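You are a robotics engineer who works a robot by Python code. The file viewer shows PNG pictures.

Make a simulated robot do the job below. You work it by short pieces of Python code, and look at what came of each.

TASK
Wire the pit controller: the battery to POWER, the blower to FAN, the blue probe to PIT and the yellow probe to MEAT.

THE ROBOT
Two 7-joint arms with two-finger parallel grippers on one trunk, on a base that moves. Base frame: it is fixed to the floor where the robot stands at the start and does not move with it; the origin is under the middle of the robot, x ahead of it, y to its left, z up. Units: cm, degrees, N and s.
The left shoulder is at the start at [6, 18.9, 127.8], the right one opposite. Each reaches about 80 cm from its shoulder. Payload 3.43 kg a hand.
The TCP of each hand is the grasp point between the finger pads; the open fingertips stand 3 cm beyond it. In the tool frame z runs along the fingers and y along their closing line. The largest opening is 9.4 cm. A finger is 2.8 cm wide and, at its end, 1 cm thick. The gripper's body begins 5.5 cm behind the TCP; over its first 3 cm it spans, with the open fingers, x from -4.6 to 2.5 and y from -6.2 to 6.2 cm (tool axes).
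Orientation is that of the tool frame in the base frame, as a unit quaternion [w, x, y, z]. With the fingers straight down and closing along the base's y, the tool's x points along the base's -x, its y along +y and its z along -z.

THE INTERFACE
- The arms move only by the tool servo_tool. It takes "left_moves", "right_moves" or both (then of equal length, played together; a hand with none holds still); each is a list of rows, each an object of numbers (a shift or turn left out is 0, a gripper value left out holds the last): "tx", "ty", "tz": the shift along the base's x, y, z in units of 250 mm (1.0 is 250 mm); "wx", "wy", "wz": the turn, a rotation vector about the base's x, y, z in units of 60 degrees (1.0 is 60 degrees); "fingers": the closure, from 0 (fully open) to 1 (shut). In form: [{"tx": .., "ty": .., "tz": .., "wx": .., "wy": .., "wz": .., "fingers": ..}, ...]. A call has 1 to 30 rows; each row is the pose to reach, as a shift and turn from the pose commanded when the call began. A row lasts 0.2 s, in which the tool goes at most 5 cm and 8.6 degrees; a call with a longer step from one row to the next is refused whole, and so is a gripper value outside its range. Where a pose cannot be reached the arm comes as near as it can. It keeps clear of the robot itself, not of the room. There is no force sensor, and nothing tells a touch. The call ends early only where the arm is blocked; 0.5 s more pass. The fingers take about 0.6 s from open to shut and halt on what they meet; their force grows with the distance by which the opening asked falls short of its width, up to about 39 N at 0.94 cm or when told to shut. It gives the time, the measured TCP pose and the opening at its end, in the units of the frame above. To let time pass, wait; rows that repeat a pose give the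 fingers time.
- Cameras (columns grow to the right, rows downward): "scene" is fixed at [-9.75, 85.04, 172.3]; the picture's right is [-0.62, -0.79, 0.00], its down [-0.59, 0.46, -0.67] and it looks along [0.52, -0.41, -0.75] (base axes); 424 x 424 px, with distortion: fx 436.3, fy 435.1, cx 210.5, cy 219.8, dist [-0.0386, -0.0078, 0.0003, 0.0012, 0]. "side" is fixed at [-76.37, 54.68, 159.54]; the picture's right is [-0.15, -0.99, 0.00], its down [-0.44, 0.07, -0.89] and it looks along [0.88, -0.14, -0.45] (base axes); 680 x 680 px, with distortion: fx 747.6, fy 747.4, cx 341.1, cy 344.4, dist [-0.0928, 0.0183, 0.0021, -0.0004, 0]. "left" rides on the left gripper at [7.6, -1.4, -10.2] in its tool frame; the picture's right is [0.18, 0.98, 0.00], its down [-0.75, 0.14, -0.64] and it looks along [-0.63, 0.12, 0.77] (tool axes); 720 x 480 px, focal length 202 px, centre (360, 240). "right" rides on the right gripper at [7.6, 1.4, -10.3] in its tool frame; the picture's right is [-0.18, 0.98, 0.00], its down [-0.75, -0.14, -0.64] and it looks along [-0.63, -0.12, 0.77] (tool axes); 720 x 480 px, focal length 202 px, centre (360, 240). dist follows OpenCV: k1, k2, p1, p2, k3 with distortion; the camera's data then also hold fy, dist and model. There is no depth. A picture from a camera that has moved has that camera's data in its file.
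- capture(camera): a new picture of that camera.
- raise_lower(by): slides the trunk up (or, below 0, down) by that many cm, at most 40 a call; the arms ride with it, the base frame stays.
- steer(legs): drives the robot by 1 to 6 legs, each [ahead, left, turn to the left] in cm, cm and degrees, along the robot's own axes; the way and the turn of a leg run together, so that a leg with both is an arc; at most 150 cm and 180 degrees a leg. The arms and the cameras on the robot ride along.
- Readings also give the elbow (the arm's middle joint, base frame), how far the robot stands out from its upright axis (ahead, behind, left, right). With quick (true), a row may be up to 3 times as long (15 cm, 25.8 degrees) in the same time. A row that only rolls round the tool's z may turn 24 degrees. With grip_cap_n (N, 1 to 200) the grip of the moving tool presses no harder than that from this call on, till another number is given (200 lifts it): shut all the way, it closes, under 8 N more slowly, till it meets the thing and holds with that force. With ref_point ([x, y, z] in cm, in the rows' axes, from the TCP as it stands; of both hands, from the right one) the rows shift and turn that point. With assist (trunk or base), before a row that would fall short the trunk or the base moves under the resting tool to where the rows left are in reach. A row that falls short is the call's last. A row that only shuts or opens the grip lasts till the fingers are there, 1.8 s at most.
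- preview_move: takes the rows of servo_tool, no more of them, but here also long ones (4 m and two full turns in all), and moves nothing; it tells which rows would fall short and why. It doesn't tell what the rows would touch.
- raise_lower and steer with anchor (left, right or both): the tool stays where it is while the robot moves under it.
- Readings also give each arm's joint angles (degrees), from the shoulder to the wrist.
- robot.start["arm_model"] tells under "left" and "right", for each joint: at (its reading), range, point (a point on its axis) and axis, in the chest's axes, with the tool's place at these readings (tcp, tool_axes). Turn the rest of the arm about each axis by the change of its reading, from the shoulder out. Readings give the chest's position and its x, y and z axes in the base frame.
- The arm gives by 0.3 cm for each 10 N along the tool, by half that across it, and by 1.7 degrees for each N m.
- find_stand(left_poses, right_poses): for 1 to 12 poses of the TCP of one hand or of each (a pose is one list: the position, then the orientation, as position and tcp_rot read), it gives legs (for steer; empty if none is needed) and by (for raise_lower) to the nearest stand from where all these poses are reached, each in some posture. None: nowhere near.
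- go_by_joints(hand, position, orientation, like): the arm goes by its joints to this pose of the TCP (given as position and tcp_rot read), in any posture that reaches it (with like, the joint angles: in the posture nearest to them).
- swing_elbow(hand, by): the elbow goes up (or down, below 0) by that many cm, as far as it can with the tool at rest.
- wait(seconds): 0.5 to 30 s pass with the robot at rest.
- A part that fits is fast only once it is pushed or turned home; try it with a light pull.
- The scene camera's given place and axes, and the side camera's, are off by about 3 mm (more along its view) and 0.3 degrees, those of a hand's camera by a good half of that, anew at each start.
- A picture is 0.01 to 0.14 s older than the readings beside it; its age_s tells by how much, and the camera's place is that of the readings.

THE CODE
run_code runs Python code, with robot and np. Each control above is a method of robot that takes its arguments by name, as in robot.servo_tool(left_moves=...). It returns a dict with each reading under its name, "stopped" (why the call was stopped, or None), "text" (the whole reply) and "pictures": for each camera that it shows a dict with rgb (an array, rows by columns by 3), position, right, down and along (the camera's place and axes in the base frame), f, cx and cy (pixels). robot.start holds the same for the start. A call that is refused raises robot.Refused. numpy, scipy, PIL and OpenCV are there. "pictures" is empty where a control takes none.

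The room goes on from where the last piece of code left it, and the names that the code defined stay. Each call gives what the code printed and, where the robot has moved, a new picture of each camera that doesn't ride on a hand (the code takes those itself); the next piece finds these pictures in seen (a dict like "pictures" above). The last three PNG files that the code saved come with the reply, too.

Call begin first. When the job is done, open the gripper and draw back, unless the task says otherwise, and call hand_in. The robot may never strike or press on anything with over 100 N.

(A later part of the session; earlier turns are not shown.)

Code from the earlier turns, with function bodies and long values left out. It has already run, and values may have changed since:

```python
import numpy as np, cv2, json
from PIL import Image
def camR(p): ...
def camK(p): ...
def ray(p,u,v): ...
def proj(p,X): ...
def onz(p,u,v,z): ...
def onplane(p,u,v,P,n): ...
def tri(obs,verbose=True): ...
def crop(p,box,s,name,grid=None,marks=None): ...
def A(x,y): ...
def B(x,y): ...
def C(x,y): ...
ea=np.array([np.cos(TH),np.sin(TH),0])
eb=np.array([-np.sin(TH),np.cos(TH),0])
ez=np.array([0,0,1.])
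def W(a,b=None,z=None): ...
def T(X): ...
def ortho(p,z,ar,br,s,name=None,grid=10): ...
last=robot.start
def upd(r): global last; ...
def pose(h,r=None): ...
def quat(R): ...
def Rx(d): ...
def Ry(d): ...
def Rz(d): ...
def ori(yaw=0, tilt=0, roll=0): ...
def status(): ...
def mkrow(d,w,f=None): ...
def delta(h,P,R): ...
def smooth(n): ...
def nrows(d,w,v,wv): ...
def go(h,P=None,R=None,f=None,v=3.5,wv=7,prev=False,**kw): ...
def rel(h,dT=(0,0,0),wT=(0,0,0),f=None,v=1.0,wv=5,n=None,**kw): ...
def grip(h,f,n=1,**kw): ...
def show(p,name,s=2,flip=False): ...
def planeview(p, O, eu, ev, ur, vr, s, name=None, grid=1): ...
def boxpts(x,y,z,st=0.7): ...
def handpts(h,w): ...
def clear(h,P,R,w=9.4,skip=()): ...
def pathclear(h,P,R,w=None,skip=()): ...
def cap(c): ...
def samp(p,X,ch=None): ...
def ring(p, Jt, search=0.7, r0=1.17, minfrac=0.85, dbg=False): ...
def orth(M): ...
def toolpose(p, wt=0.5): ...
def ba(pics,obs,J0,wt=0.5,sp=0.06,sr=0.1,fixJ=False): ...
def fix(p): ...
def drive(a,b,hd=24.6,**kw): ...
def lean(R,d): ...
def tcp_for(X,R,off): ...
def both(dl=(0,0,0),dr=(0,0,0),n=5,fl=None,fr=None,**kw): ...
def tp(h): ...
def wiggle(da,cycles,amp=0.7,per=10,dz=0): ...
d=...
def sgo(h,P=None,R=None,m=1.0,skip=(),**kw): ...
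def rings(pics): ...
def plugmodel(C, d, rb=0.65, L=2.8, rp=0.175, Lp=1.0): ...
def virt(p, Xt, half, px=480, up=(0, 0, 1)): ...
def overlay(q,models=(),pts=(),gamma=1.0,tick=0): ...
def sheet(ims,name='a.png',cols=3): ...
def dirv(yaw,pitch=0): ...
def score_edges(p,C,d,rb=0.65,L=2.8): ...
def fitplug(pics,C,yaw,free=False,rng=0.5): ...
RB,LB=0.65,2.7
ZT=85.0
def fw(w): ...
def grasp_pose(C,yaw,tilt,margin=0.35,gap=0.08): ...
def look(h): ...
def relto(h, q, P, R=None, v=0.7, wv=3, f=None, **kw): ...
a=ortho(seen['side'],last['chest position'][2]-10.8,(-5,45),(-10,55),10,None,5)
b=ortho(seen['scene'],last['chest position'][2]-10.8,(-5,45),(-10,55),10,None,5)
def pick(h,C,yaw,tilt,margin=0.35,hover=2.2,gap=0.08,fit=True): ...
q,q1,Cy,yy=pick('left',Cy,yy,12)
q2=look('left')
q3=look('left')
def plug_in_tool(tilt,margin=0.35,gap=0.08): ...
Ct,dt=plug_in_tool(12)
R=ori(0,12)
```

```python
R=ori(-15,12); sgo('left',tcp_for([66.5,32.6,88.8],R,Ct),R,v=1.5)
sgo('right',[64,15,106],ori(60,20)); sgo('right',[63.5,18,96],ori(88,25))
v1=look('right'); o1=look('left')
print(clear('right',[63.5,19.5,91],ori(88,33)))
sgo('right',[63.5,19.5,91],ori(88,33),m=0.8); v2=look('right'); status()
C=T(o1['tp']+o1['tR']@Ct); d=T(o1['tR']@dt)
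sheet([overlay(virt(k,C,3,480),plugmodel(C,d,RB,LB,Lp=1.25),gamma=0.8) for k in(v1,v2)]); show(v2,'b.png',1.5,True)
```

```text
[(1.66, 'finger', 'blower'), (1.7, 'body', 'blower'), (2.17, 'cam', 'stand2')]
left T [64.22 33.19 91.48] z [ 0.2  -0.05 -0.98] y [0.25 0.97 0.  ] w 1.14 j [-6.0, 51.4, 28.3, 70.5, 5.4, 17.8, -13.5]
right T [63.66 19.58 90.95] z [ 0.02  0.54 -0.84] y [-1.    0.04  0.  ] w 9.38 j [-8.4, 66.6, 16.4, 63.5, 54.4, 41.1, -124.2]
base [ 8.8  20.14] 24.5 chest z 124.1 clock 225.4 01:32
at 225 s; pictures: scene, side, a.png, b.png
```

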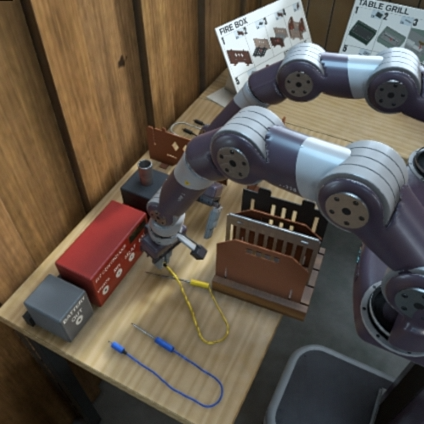

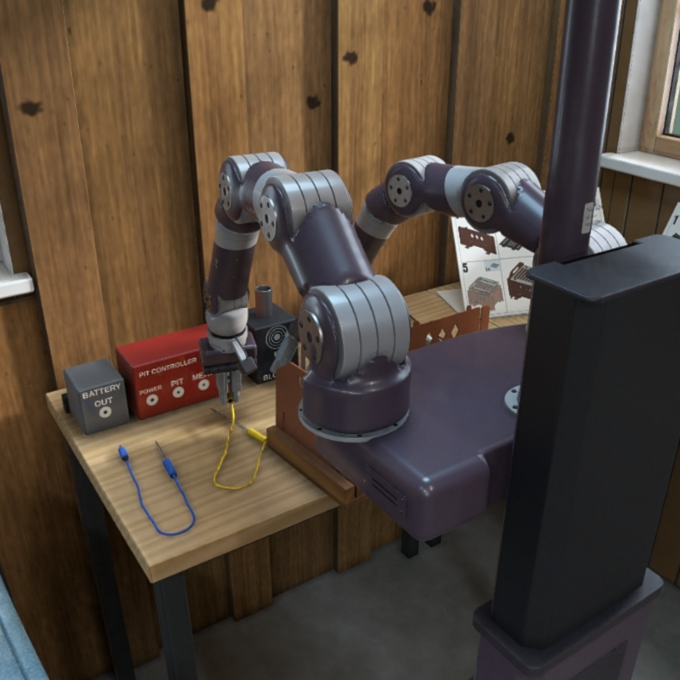

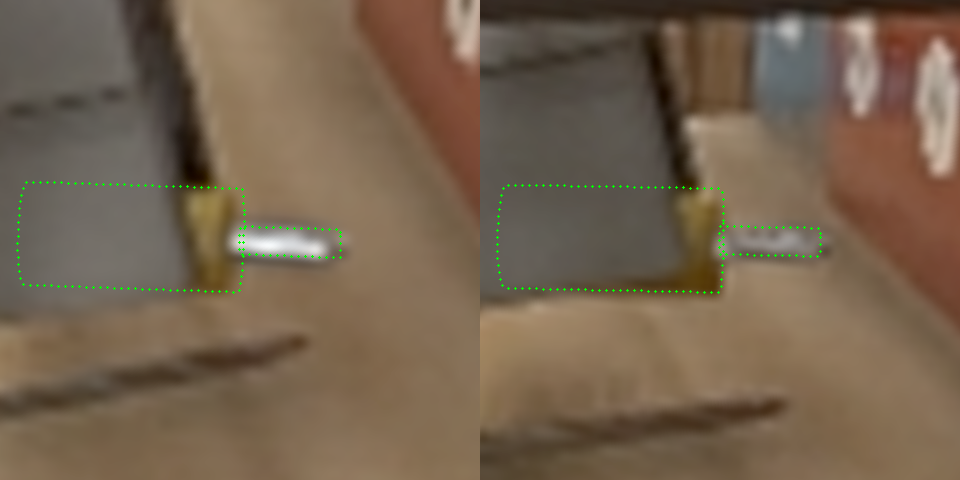

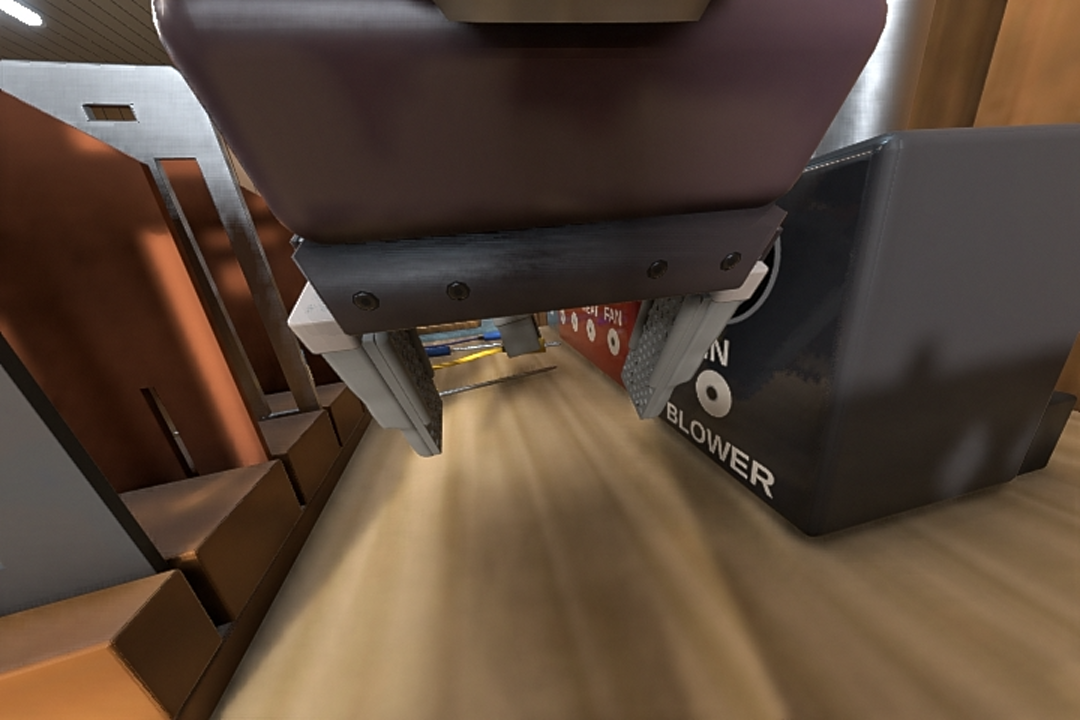

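```python
sgo('right',[63.5,17,97],ori(88,25),m=0.8); sgo('right',[64,10,108],ori(40,15))
a=ortho(o1,85.5,(48,73),(24,48),22,None,2); b=ortho(seen['side'],85.5,(34,73),(22,62),14,None,5); b=cv2.resize(b,(int(b.shape[1]*a.shape[0]/b.shape[0]),a.shape[0]))
Image.fromarray(np.hstack([a,b])).save('a.png')
```

```text
at 229 s; pictures: scene, side, a.png
```

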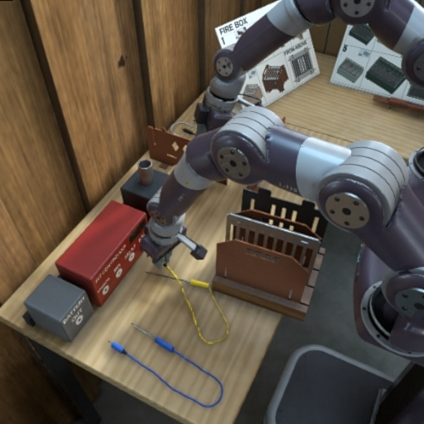

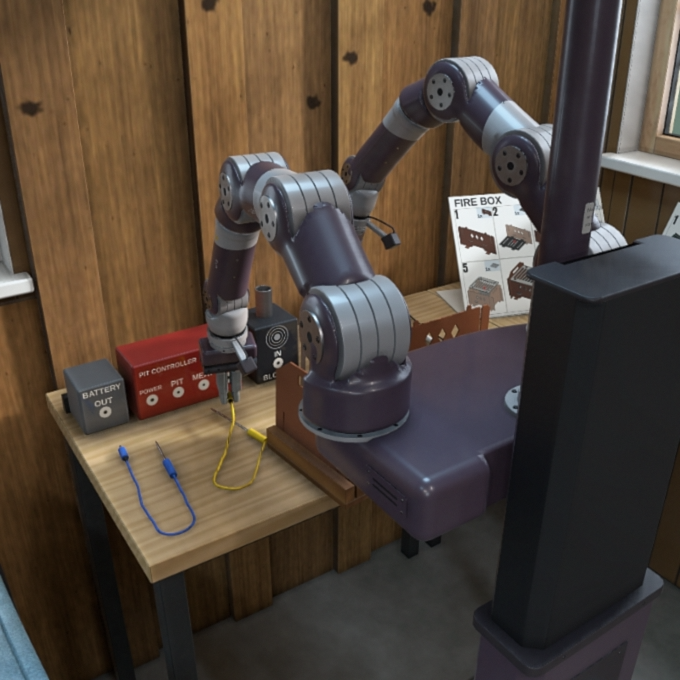

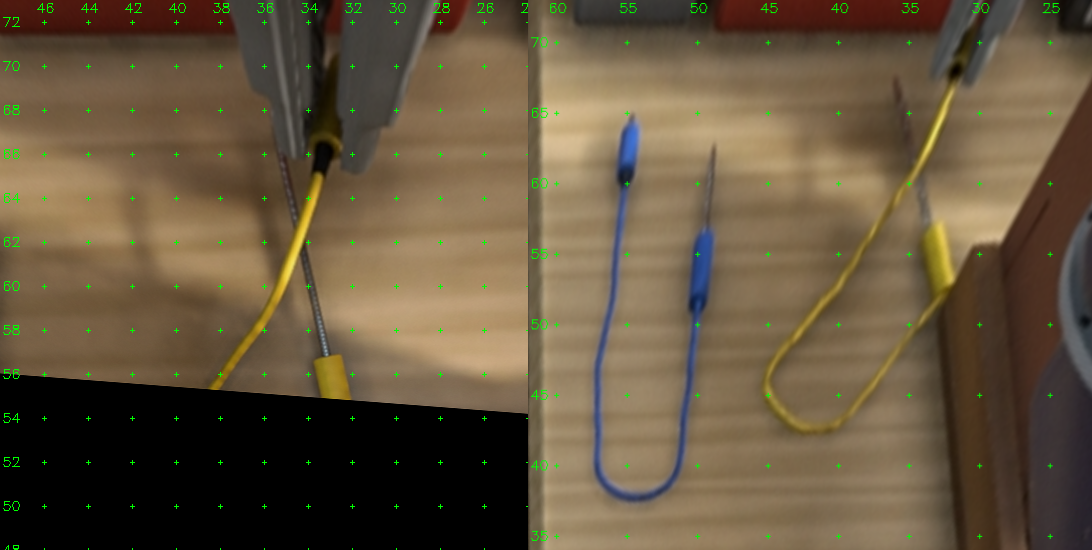

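```python
P,R=grasp_pose([61.5,37.8,85.65],-14,12)
sgo('left',P+[0,0,3],R,v=1); q=look('left'); relto('left',q,P+[0,0,0.08],R,v=0.7)
grip('left',fw(2.4),n=4); rel('left',(0,0,5),v=1.2); q=look('left')
a=ortho(q,85.5,(48,73),(24,48),22,None,2); b=ortho(cap('side'),85.5,(34,73),(22,62),14,None,5); b=cv2.resize(b,(int(b.shape[1]*a.shape[0]/b.shape[0]),a.shape[0]))
Image.fromarray(np.hstack([a,b])).save('a.png')
```

```text
at 236 s; pictures: scene, side, a.png
```

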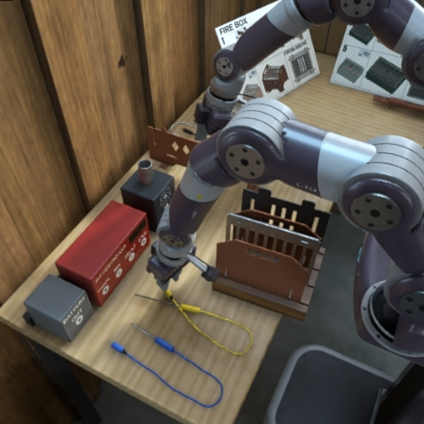

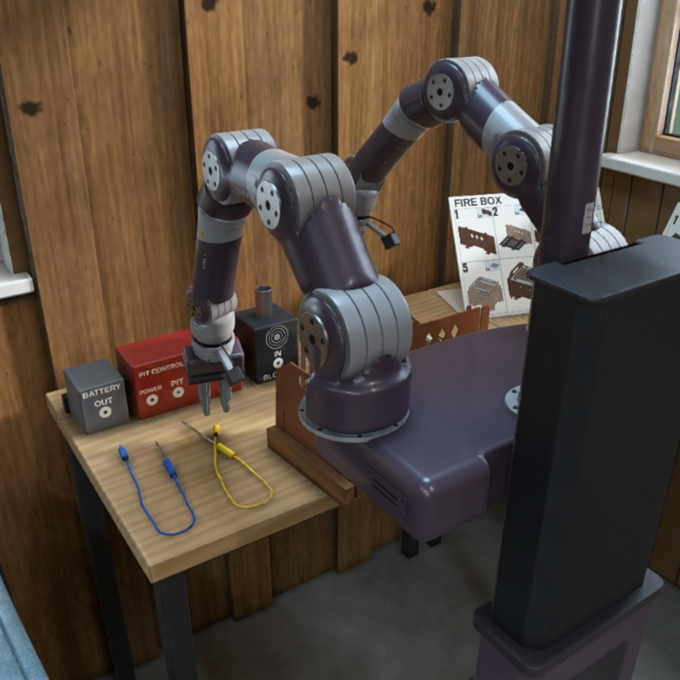

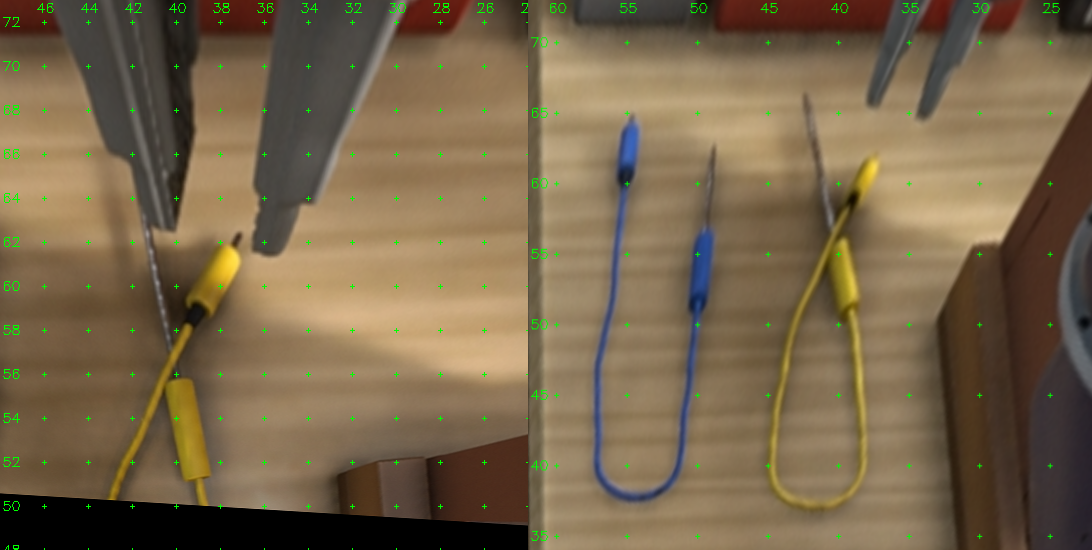

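```python
Cb=np.array([63.72,54.6,85.65]); yb=-5.5
P,R=grasp_pose(Cb,yb,12); sgo('left',P+[0,0,6],R,f=fw(3.2),v=2.5)
q,q1,Cb,yb=pick('left',Cb,yb,12)
grip('left',1); print(last['left_width']); rel('left',(0,0,1.8),v=0.8)
P,R=grasp_pose([64.5,50.9,85.65],-5,12); go('left',P+[0,0,1.8],R,v=0.6); q=look('left')
a=ortho(q,85.5,(48,73),(36,60),22,None,2); b=ortho(cap('side'),85.5,(34,73),(22,62),14,None,5); b=cv2.resize(b,(int(b.shape[1]*a.shape[0]/b.shape[0]),a.shape[0]))
Image.fromarray(np.hstack([a,b])).save('a.png')
```

```text
fit [63.69 54.62 -6.45]
at [ 0.07 -0.   -0.02] [21.3, 55.0, 32.6, 63.4, 18.2, 19.3, -44.4]
1.15
at 247 s; pictures: scene, side, a.png
```

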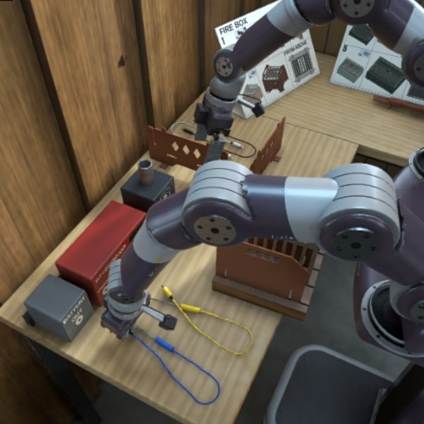

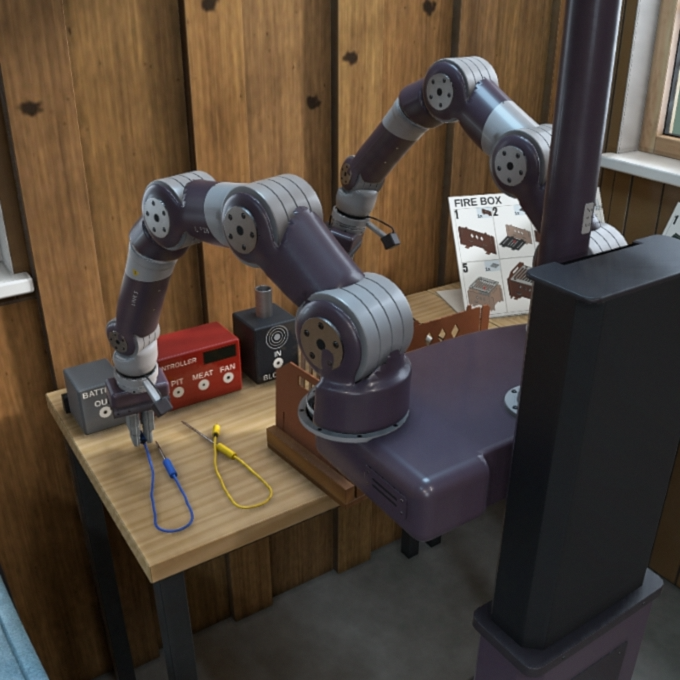

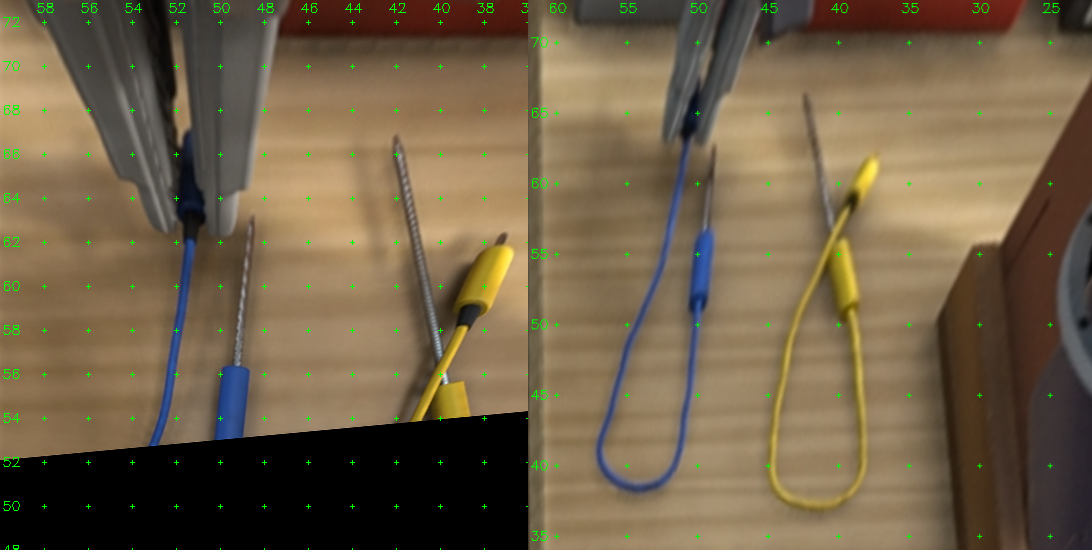

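```python
P,R=grasp_pose([66,50.5,85.65],-5,12); relto('left',q,P+[0,0,1.8],R,v=0.6); q=look('left'); relto('left',q,P+[0,0,0.05],R,v=0.6)
grip('left',fw(2.2),n=4); rel('left',(0,0,5),v=1.2); q=look('left')
a=ortho(q,85.5,(50,73),(36,60),18,None,2)
sgo('left',[56,50,100],ori(0,12),f=0); 
print(go('left',[42,50,97],ori(-100,35),prev=True))
sgo('left',[44,50,97],ori(-95,35)); q=look('left'); status()
bb=last['robot x, y, heading']; bT=T([bb[0],bb[1],0])
b=planeview(q,W(0,bT[1],0),-ea,-ez,(-45,0),(-122,-99),18,None,5)
Image.fromarray(np.hstack([a,b[:a.shape[0]]])).save('a.png'); show(q,'b.png',1.2,True)
```

```text
every row is in reach
left T [43.91 49.95 96.99] z [-0.05 -0.57 -0.82] y [ 1.   -0.08 -0.  ] w 9.42 j [37.0, 24.6, 60.8, 69.1, 31.5, 54.5, -156.7]
right T [ 63.96  10.27 108.09] z [ 0.2   0.16 -0.97] y [-0.64  0.77 -0.  ] w 9.38 j [-6.9, 37.9, 10.9, 86.9, 15.1, 32.5, -44.9]
base [ 8.8  20.14] 24.5 chest z 124.58 clock 259.0 01:34
at 259 s; pictures: scene, side, a.png, b.png
```

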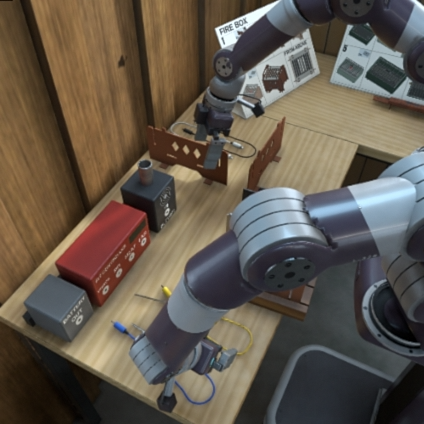

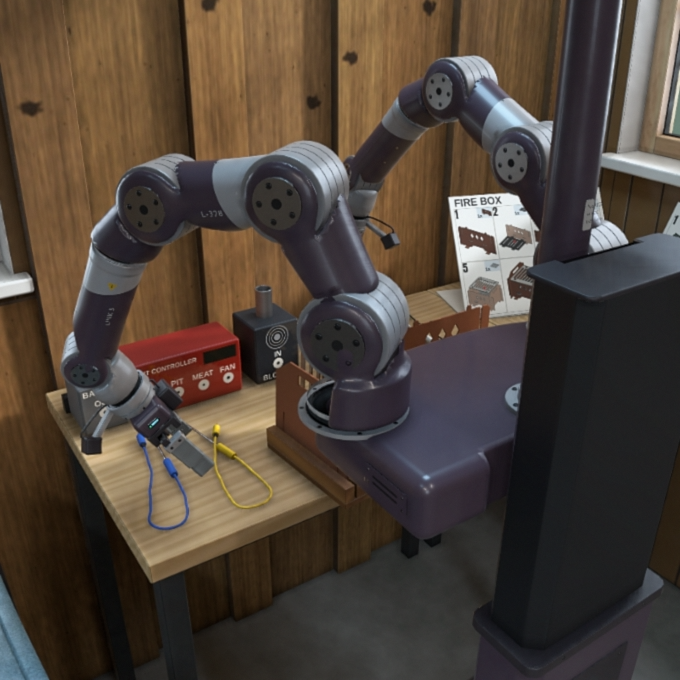

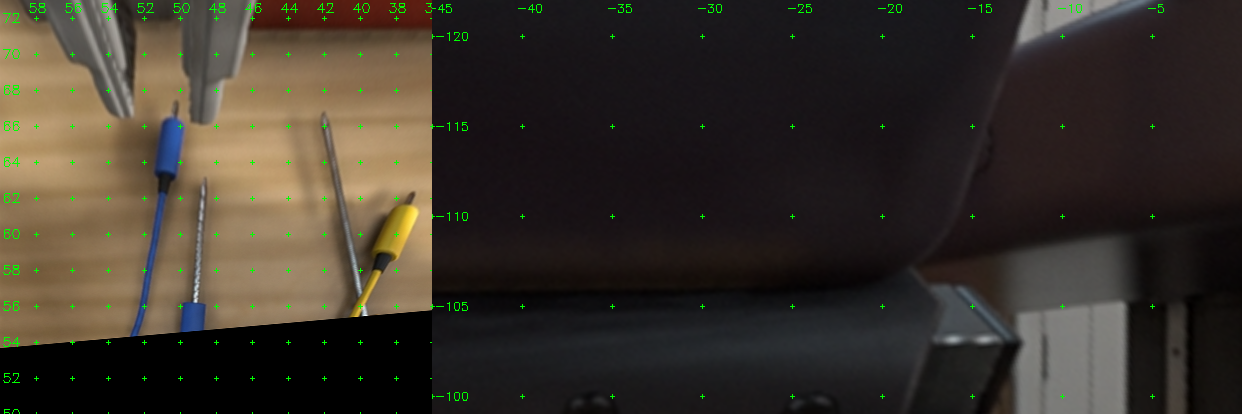

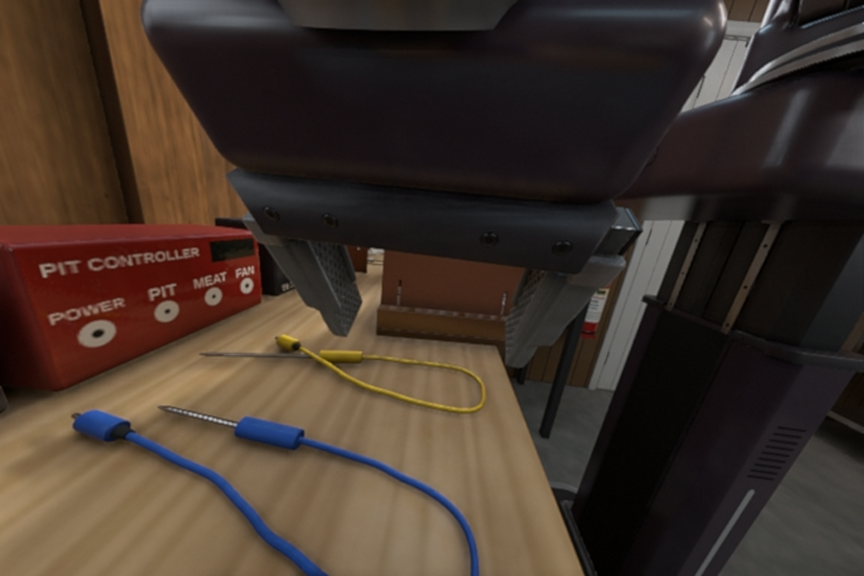

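```python
sgo('left',[48,45,112],ori(-40,15)); sgo('left',[48,36,120],ori(0,10))
sgo('right',[55,4,118],ori(0,10)); sgo('right',[36,-4,124],ori(0,0))
upd(robot.raise_lower(by=128-last['chest position'][2]))
drive(12,2); status()
c=last['robot x, y, heading']; upd(robot.steer(legs=[[0,0,float(11-c[2])]])); drive(28.5,0.5,hd=last['robot x, y, heading'][2]); status()
```

```text
left T [ 51.02  17.64 121.76] z [ 0.18  0.   -0.98] y [0. 1. 0.] w 9.42 j [-6.2, -11.7, 35.4, 105.8, -1.7, 40.5, 7.3]
right T [ 38.64 -22.2  125.81] z [ 0.  0. -1.] y [0. 1. 0.] w 9.38 j [14.0, -18.4, 13.9, 129.2, 0.2, 55.3, -14.1]
base [12.01  2.21] 24.5 chest z 127.83 clock 271.1 01:36
left T [ 70.02   6.12 121.67] z [ 0.17 -0.04 -0.98] y [ 0.24  0.97 -0.  ] w 9.42 j [-6.2, -11.7, 35.4, 105.7, -1.7, 40.5, 7.2]
right T [ 48.82 -29.64 125.71] z [-0.  0. -1.] y [0.24 0.97 0.  ] w 9.38 j [14.0, -18.4, 13.9, 129.2, 0.1, 55.3, -14.1]
base [28.29  0.2 ] 10.8 chest z 127.88 clock 274.2 01:36
at 274 s; pictures: scene, side
```

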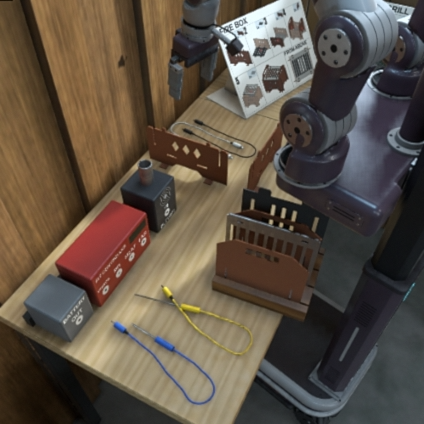

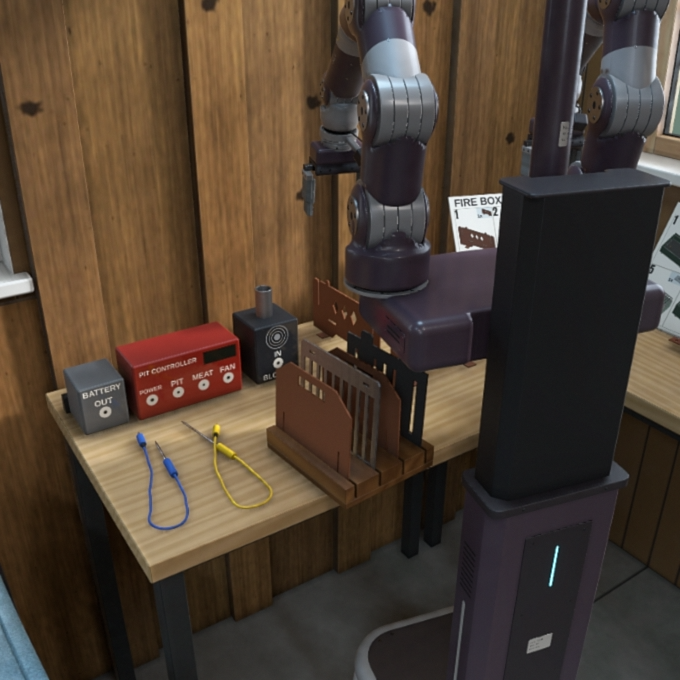

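```python
Ck=np.array([86.6,-17.1,85.65]); yk=-5
P,R=grasp_pose(Ck,yk,12); print(P,clear('left',P,R,3.2),go('left',P,R,prev=True))
sgo('left',P+[-3,0,22],R); sgo('left',P+[0,0,6],R,v=2); q0=look('left'); status()
x=fitplug([q0],Ck,yk,rng=0.5); print(x)
a=ortho(q0,85.5,(68,93),(-30,-5),19.2,None,2)
sheet([a[:480,:480],overlay(virt(q0,Ck-[1,0,0],3.5,480),plugmodel([x[0],x[1],85.65],dirv(x[2]),RB,LB,rp=0.275,Lp=1.0),gamma=0.7)])
```

```text
[ 84.27 -16.9   88.31] [(0.08, 'finger', 'table'), (3.35, 'body', 'wall'), (5.02, 'finger', 'wall')] every row is in reach
left T [ 84.21 -16.75  94.04] z [ 0.21 -0.02 -0.98] y [0.09 1.   0.  ] w 9.42 j [-25.1, 69.3, 21.4, 41.5, -10.6, 38.3, 41.7]
right T [ 48.69 -29.77 125.78] z [-0.  0. -1.] y [0.24 0.97 0.  ] w 9.38 j [14.0, -18.6, 14.1, 129.2, 0.1, 55.3, -14.1]
base [28.28  0.2 ] 10.8 chest z 127.72 clock 280.7 01:36
[ 86.94 -17.27  -8.52]
at 281 s; pictures: scene, side, a.png
```

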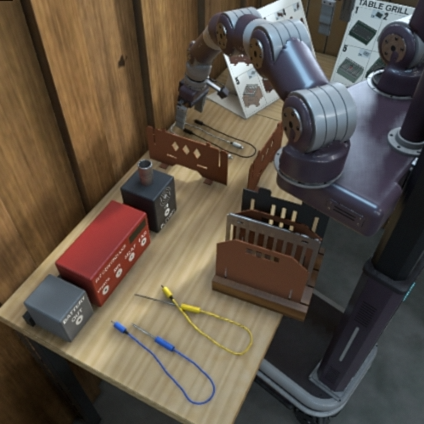

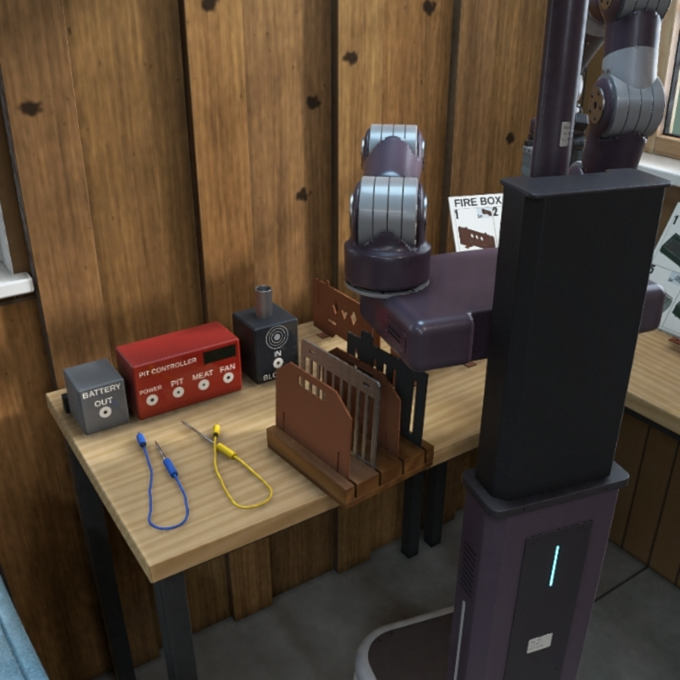

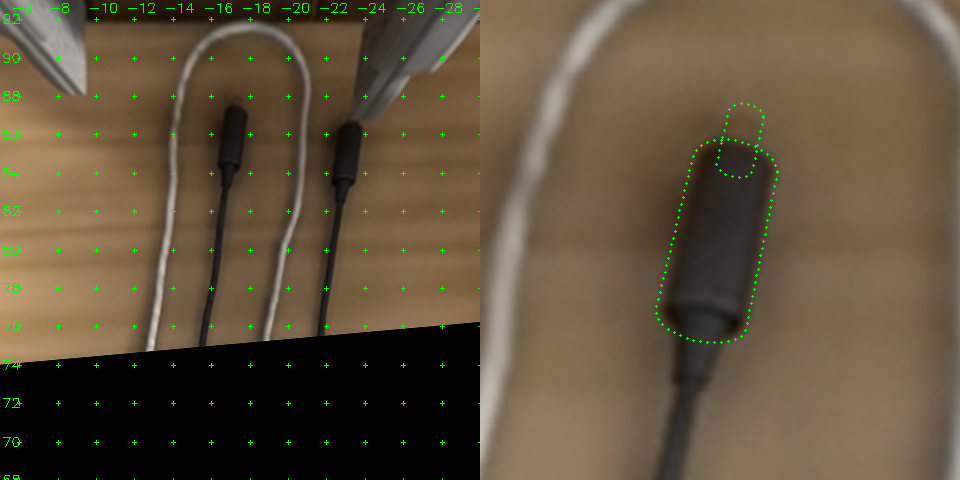

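```python
grip('left',fw(2.7),n=4)
q,q1,Ck,yk=pick('left',np.array([86.9,-17.27,85.63]),-8,12)
grip('left',1); q2=look('left'); print(last['left_width'])
rel('left',(-0.5,0,4),v=1); q3=look('left'); print(last['left_width'])
sheet([overlay(virt(k,T(k['tp']+k['tR']@[0,0,2.5]),4,360),gamma=0.7) for k in(q1,q2,q3)])
```

```text
fit [ 86.98 -17.3   -7.92]
at [-0.04  0.23 -0.01] [-24.6, 81.9, 17.0, 33.7, -9.5, 37.1, 37.7]
1.15
1.15
at 289 s; pictures: scene, side, a.png
```

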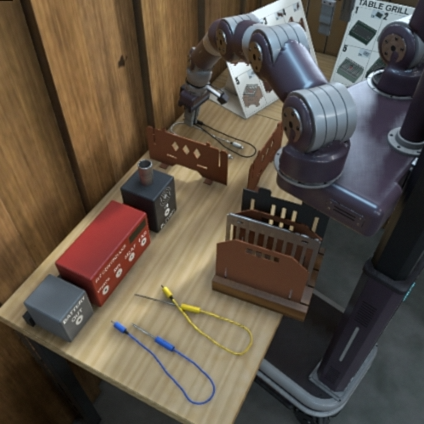

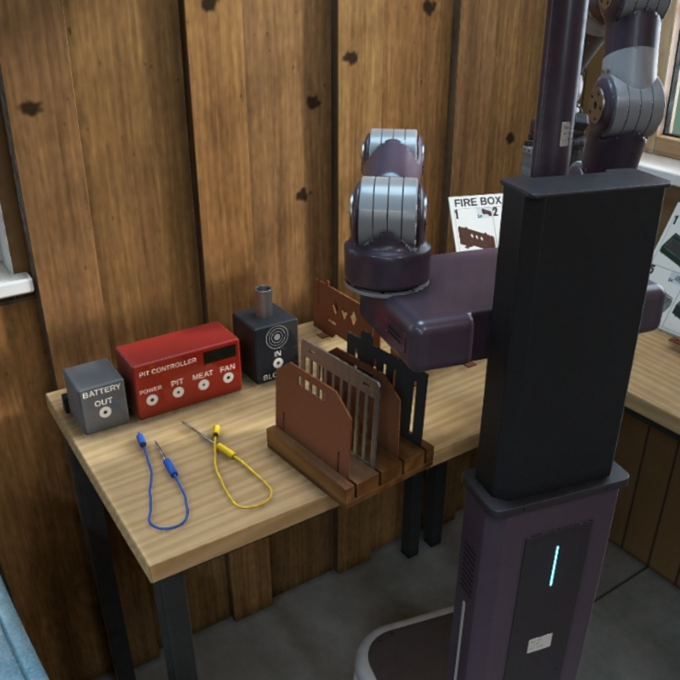

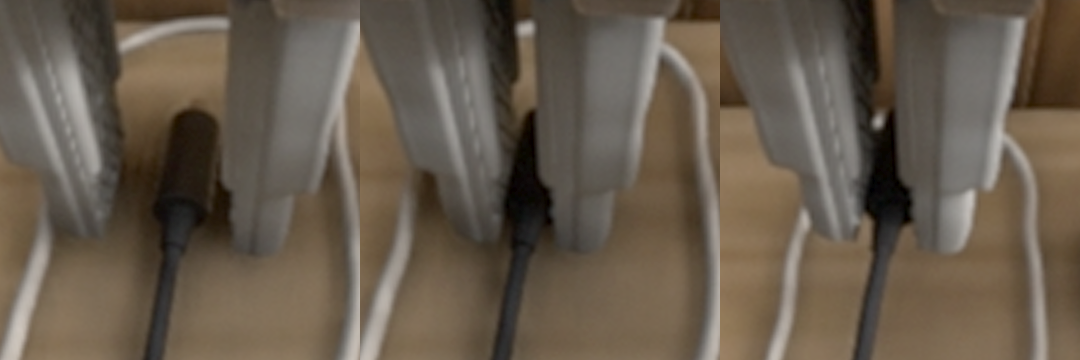

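```python
R=ori(-8,12)
sgo('left',[79,-16,101],R,v=1.5); sgo('left',[74,-16,111],R,v=1.5); s1=cap('scene'); q1=look('left')
sgo('left',[73,-18,122],R,v=1.5); s2=cap('scene'); q2=look('left'); status()
sheet([crop(s,(130,40,310,220),3,None)[:480,:480] for s in(s1,s2)]+[q2['rgb'][::-1,::-1][:,120:600]])
```

```text
left T [ 72.94 -18.04 121.87] z [ 0.21 -0.03 -0.98] y [ 0.14  0.99 -0.  ] w 1.15 j [-35.1, 21.9, 24.4, 70.5, -9.7, 54.2, 46.0]
right T [ 48.66 -29.77 125.79] z [-0.  0. -1.] y [0.24 0.97 0.  ] w 9.38 j [14.0, -18.5, 14.1, 129.1, 0.1, 55.3, -14.1]
base [28.28  0.2 ] 10.8 chest z 127.72 clock 297.1 01:37
at 297 s; pictures: scene, side, a.png
```

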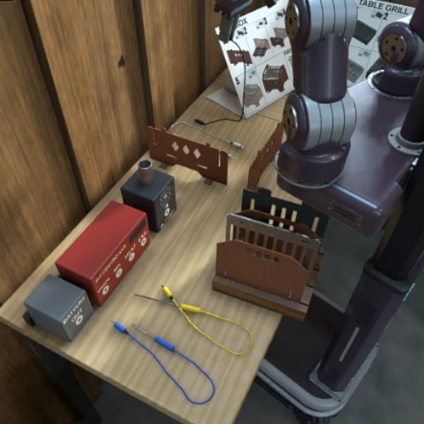

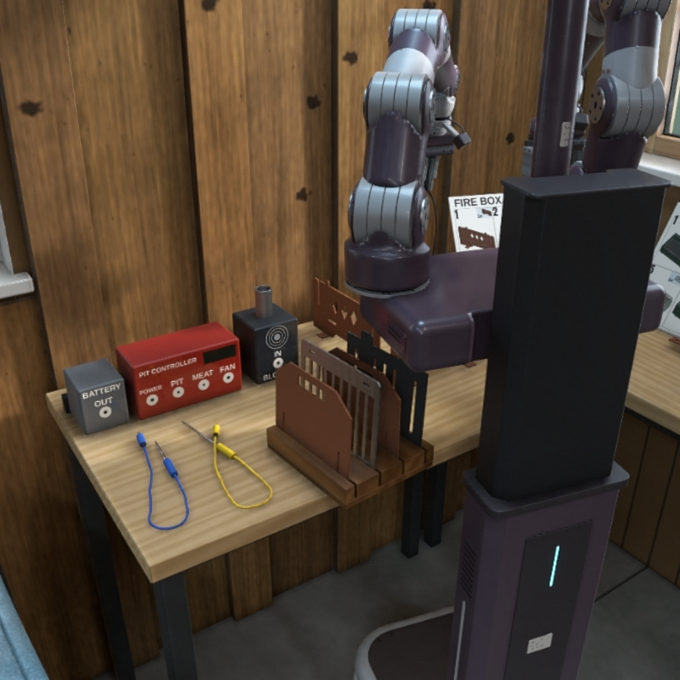

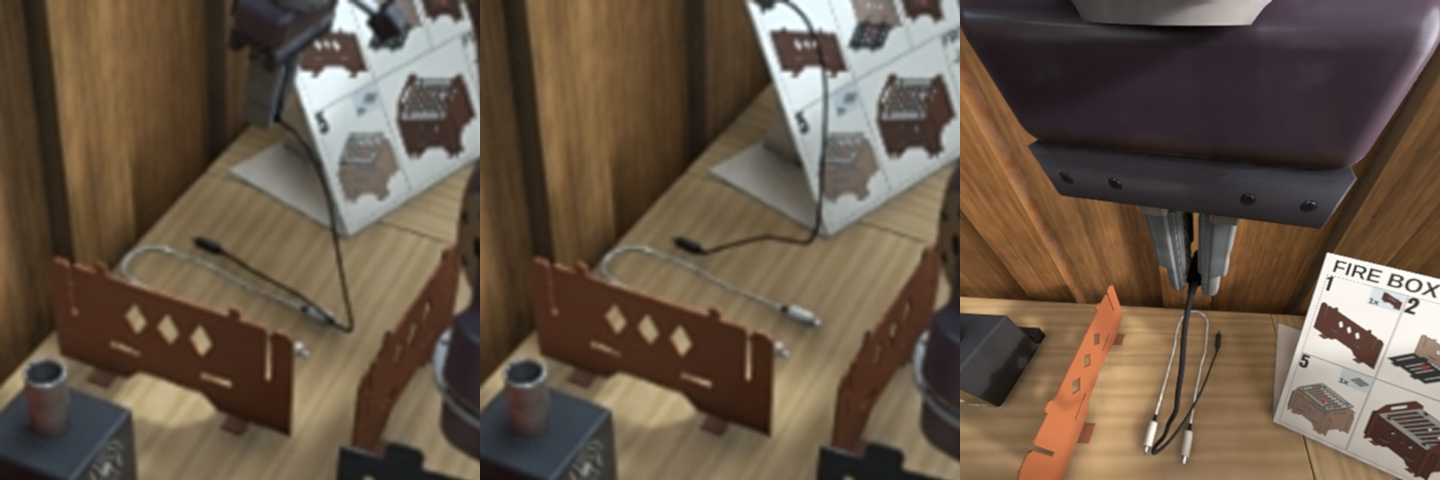

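```python
sgo('left',[80,-20,127],ori(-10,40),v=1.5,wv=4)
upd(robot.raise_lower(by=7)); upd(robot.raise_lower(by=6.5)); status()
print(go('left',[78,-19,160],ori(-12,65),prev=True))
sgo('left',[78,-19,150],ori(-12,55),v=1.2,wv=4); upd(robot.wait(seconds=2)); status()
s=cap('scene'); q2=look('left')
sheet([crop(s,(130,0,310,180),3,None)[:480,:480],q2['rgb'][::-1,::-1][:,120:600]])
```

```text
left T [ 80.17 -19.97 140.56] z [ 0.63 -0.11 -0.76] y [0.18 0.98 0.  ] w 1.15 j [-36.9, 19.1, 25.5, 71.0, -41.5, 39.5, 67.3]
right T [ 48.8  -29.76 139.35] z [-0.  0. -1.] y [0.24 0.97 0.  ] w 9.38 j [13.9, -16.7, 10.5, 130.8, 0.1, 55.4, -14.0]
base [28.28  0.2 ] 10.8 chest z 140.94 clock 302.2 01:37
every row is in reach
left T [ 77.93 -19.05 150.07] z [ 0.8  -0.17 -0.58] y [0.21 0.98 0.  ] w 1.15 j [-41.0, 4.7, 29.5, 75.9, -58.8, 40.4, 79.7]
right T [ 48.68 -29.66 139.39] z [-0.  0. -1.] y [0.24 0.97 0.  ] w 9.38 j [13.9, -16.8, 10.5, 130.8, 0.1, 55.5, -14.0]
base [28.28  0.2 ] 10.8 chest z 140.9 clock 307.4 01:37
at 308 s; pictures: scene, side, a.png
```

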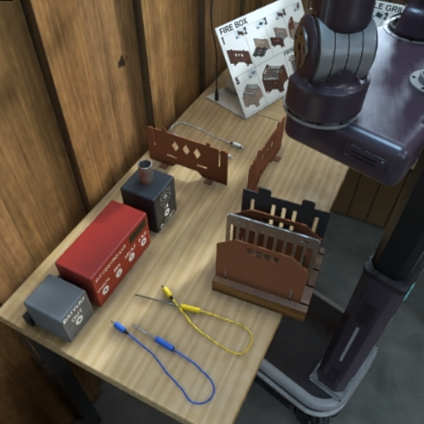

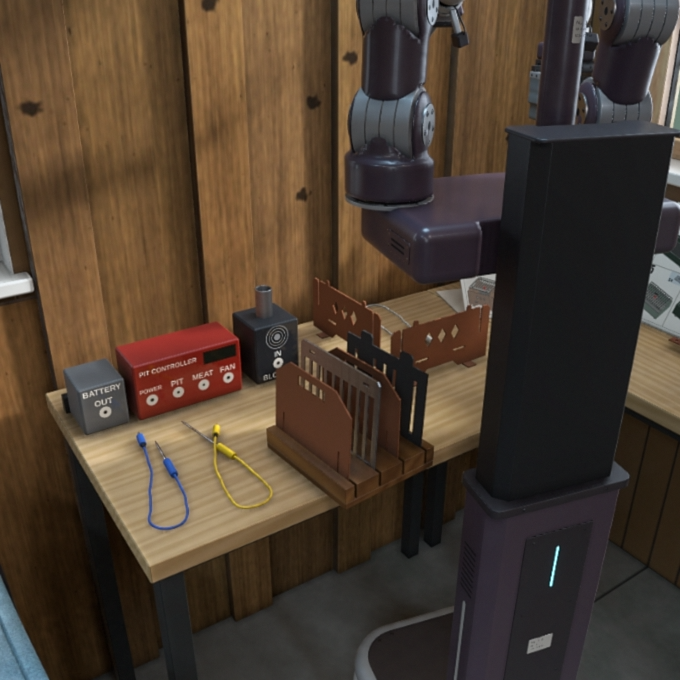

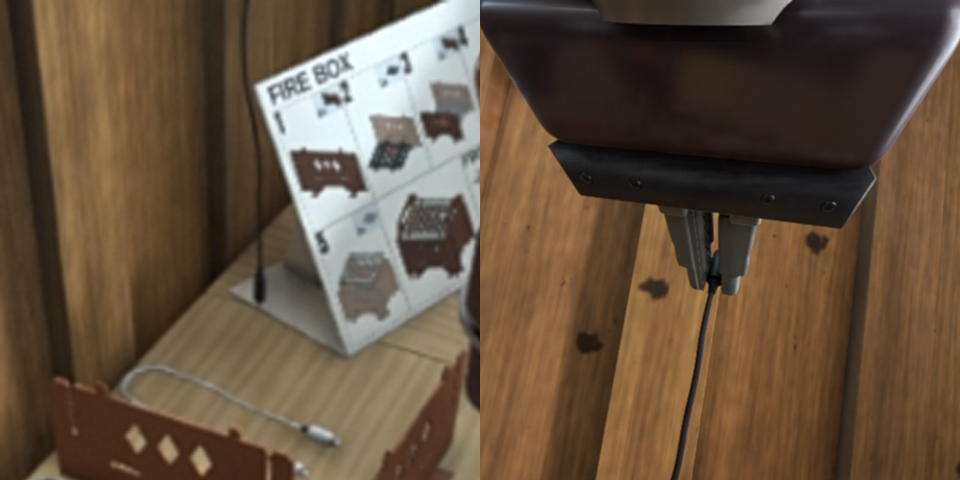

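```python
Bt=T(onplane(s,216.7,102,W(0,-18.5,0),eb)); print('free tip',Bt)
sgo('left',[72,-16,163],ori(-12,62),v=1.0,wv=3); upd(robot.wait(seconds=1))
r=upd(robot.steer(legs=[[-13,0,0]])); upd(robot.wait(seconds=2)); status()
s=cap('scene'); crop(s,(130,0,330,220),2,'a.png')
```

```text
free tip [ 75.71 -18.5   99.7 ]
left T [ 59.36 -13.04 163.  ] z [ 0.87 -0.19 -0.46] y [ 0.21  0.98 -0.  ] w 1.15 j [-48.2, -6.2, 21.0, 80.4, -58.8, 52.4, 74.3]
right T [ 35.91 -26.66 139.44] z [ 0.  0. -1.] y [0.24 0.97 0.  ] w 9.38 j [14.0, -17.7, 12.6, 129.9, 0.1, 55.2, -14.1]
base [15.65  3.24] 10.6 chest z 141.32 clock 318.6 01:38
at 319 s; pictures: scene, side, a.png
```

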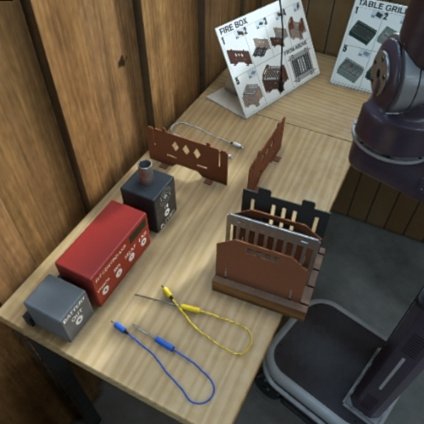

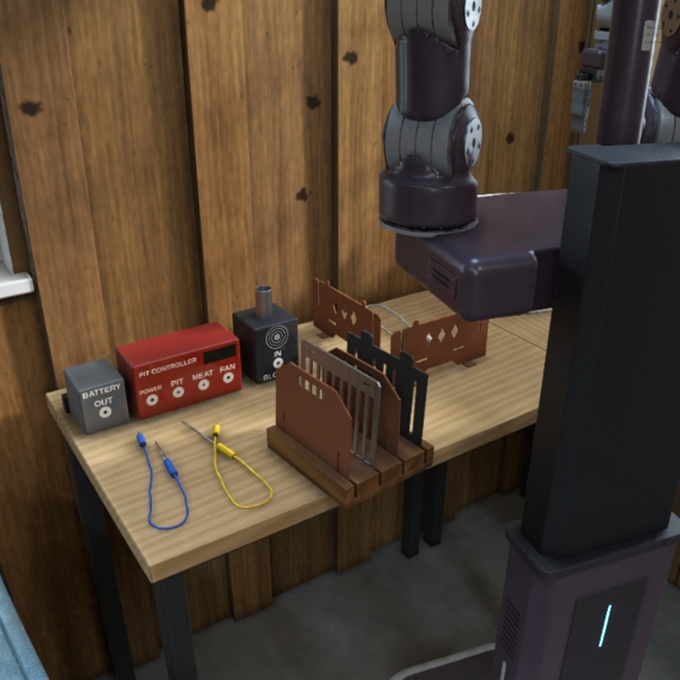

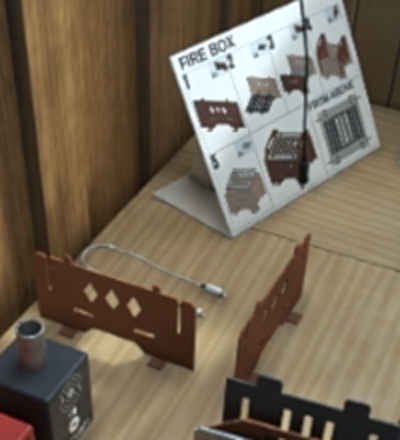

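```python
upd(robot.steer(legs=[[0,0,14]])); drive(11.5,27); upd(robot.wait(seconds=3)); status()
sgo('left',[64,23,160],ori(0,62),v=1,wv=3); upd(robot.wait(seconds=3)); status()
s=cap('scene'); d=cap('side')
sheet([crop(s,(100,40,260,200),3,None,20),crop(d,(200,150,360,310),3,None,20)])
```

```text
left T [ 57.66  21.43 163.  ] z [ 0.89  0.02 -0.46] y [-0.02  1.   -0.  ] w 1.15 j [-48.2, -6.2, 21.0, 80.4, -58.9, 52.4, 74.3]
right T [ 38.34   2.81 139.31] z [-0.  0. -1.] y [0. 1. 0.] w 9.38 j [14.0, -17.7, 12.6, 129.9, 0.1, 55.2, -14.1]
base [11.7  26.98] 23.9 chest z 141.28 clock 328.6 01:38
left T [ 64.05  22.85 159.95] z [ 0.88 -0.   -0.47] y [ 0.  1. -0.] w 1.15 j [-38.6, -0.6, 22.3, 77.7, -57.8, 41.0, 70.9]
right T [ 38.36   2.82 139.31] z [-0.  0. -1.] y [0. 1. 0.] w 9.38 j [14.0, -17.7, 12.6, 129.9, 0.1, 55.2, -14.1]
base [11.7  26.98] 23.9 chest z 141.28 clock 334.3 01:38
at 335 s; pictures: scene, side, a.png
```

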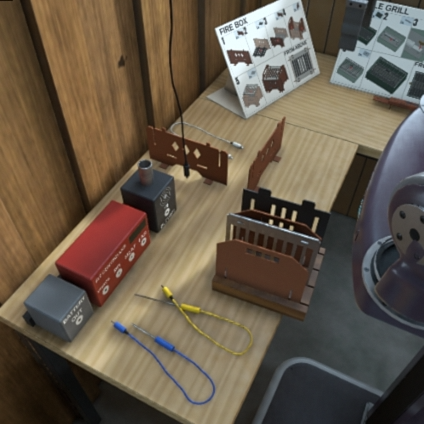

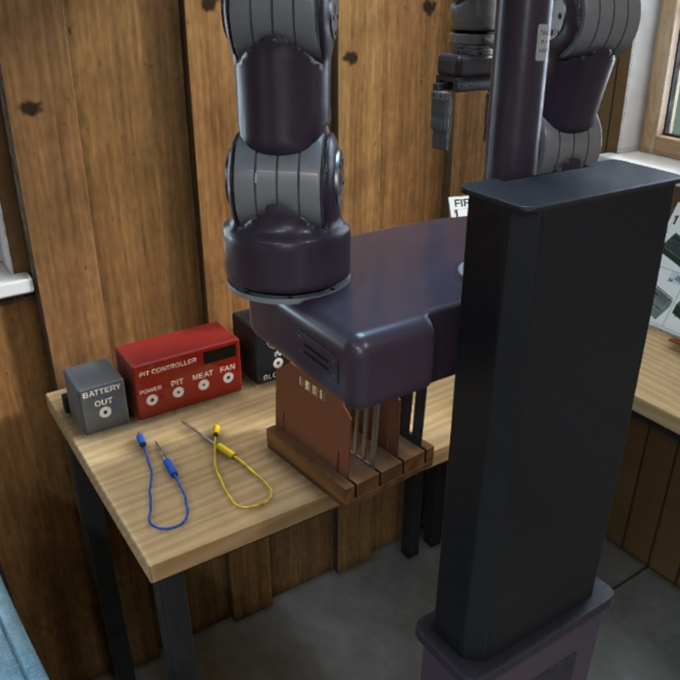

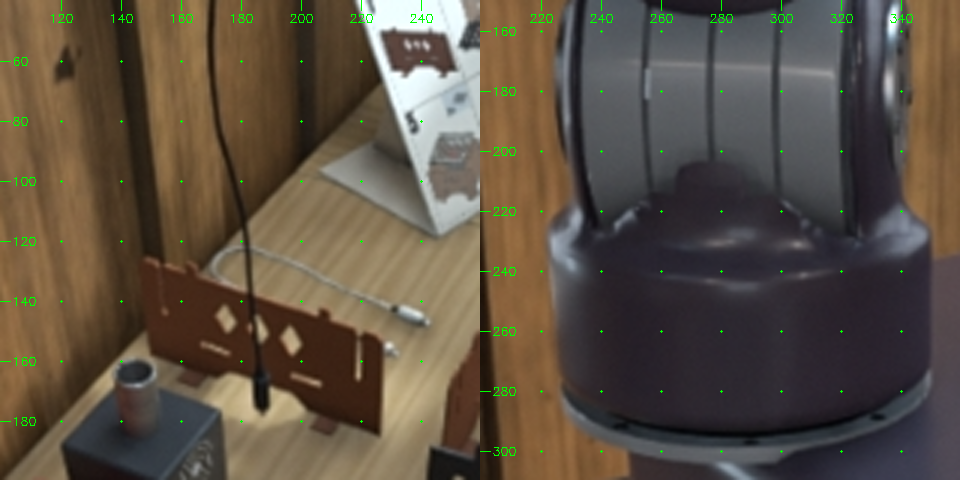

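```python
print(T(onplane(s,186.7,178,W(0,23,0),eb)))
sgo('left',[64.5,18,160],ori(0,62),v=0.6); upd(robot.wait(seconds=2))
upd(robot.raise_lower(by=-10)); upd(robot.raise_lower(by=-8.5)); upd(robot.wait(seconds=2)); status()
sgo('left',[64.5,19,135],ori(0,58),v=0.8,wv=3); s1=cap('scene')
sgo('left',[65,27,128],ori(0,50),v=1,wv=3); s2=cap('scene')
sgo('left',[66,37,116],ori(0,35),v=1.2,wv=3); s3=cap('scene'); status()
sheet([crop(s,(120,150,260,290),3,None) for s in(s1,s2,s3)])
```

```text
[ 62.15  23.   109.11]
left T [ 64.69  18.23 141.6 ] z [ 0.88  0.   -0.47] y [-0.  1.  0.] w 1.15 j [-43.4, 8.7, 17.4, 71.5, -58.2, 46.0, 72.5]
right T [ 38.28   2.73 120.87] z [ 0.  0. -1.] y [0. 1. 0.] w 9.38 j [13.9, -18.7, 14.6, 128.9, 0.1, 55.2, -14.0]
base [11.7  26.98] 23.9 chest z 123.05 clock 345.5 01:39
left T [ 66.07  37.06 116.02] z [ 0.57 -0.   -0.82] y [-0.  1. -0.] w 1.15 j [-12.9, 13.3, 22.2, 98.8, -33.0, 13.6, 43.5]
right T [ 38.37   2.78 120.84] z [ 0.  0. -1.] y [0. 1. 0.] w 9.38 j [14.0, -18.8, 14.6, 129.1, 0.1, 55.1, -14.0]
base [11.7  26.98] 23.9 chest z 122.95 clock 356.0 01:39
at 356 s; pictures: scene, side, a.png
```

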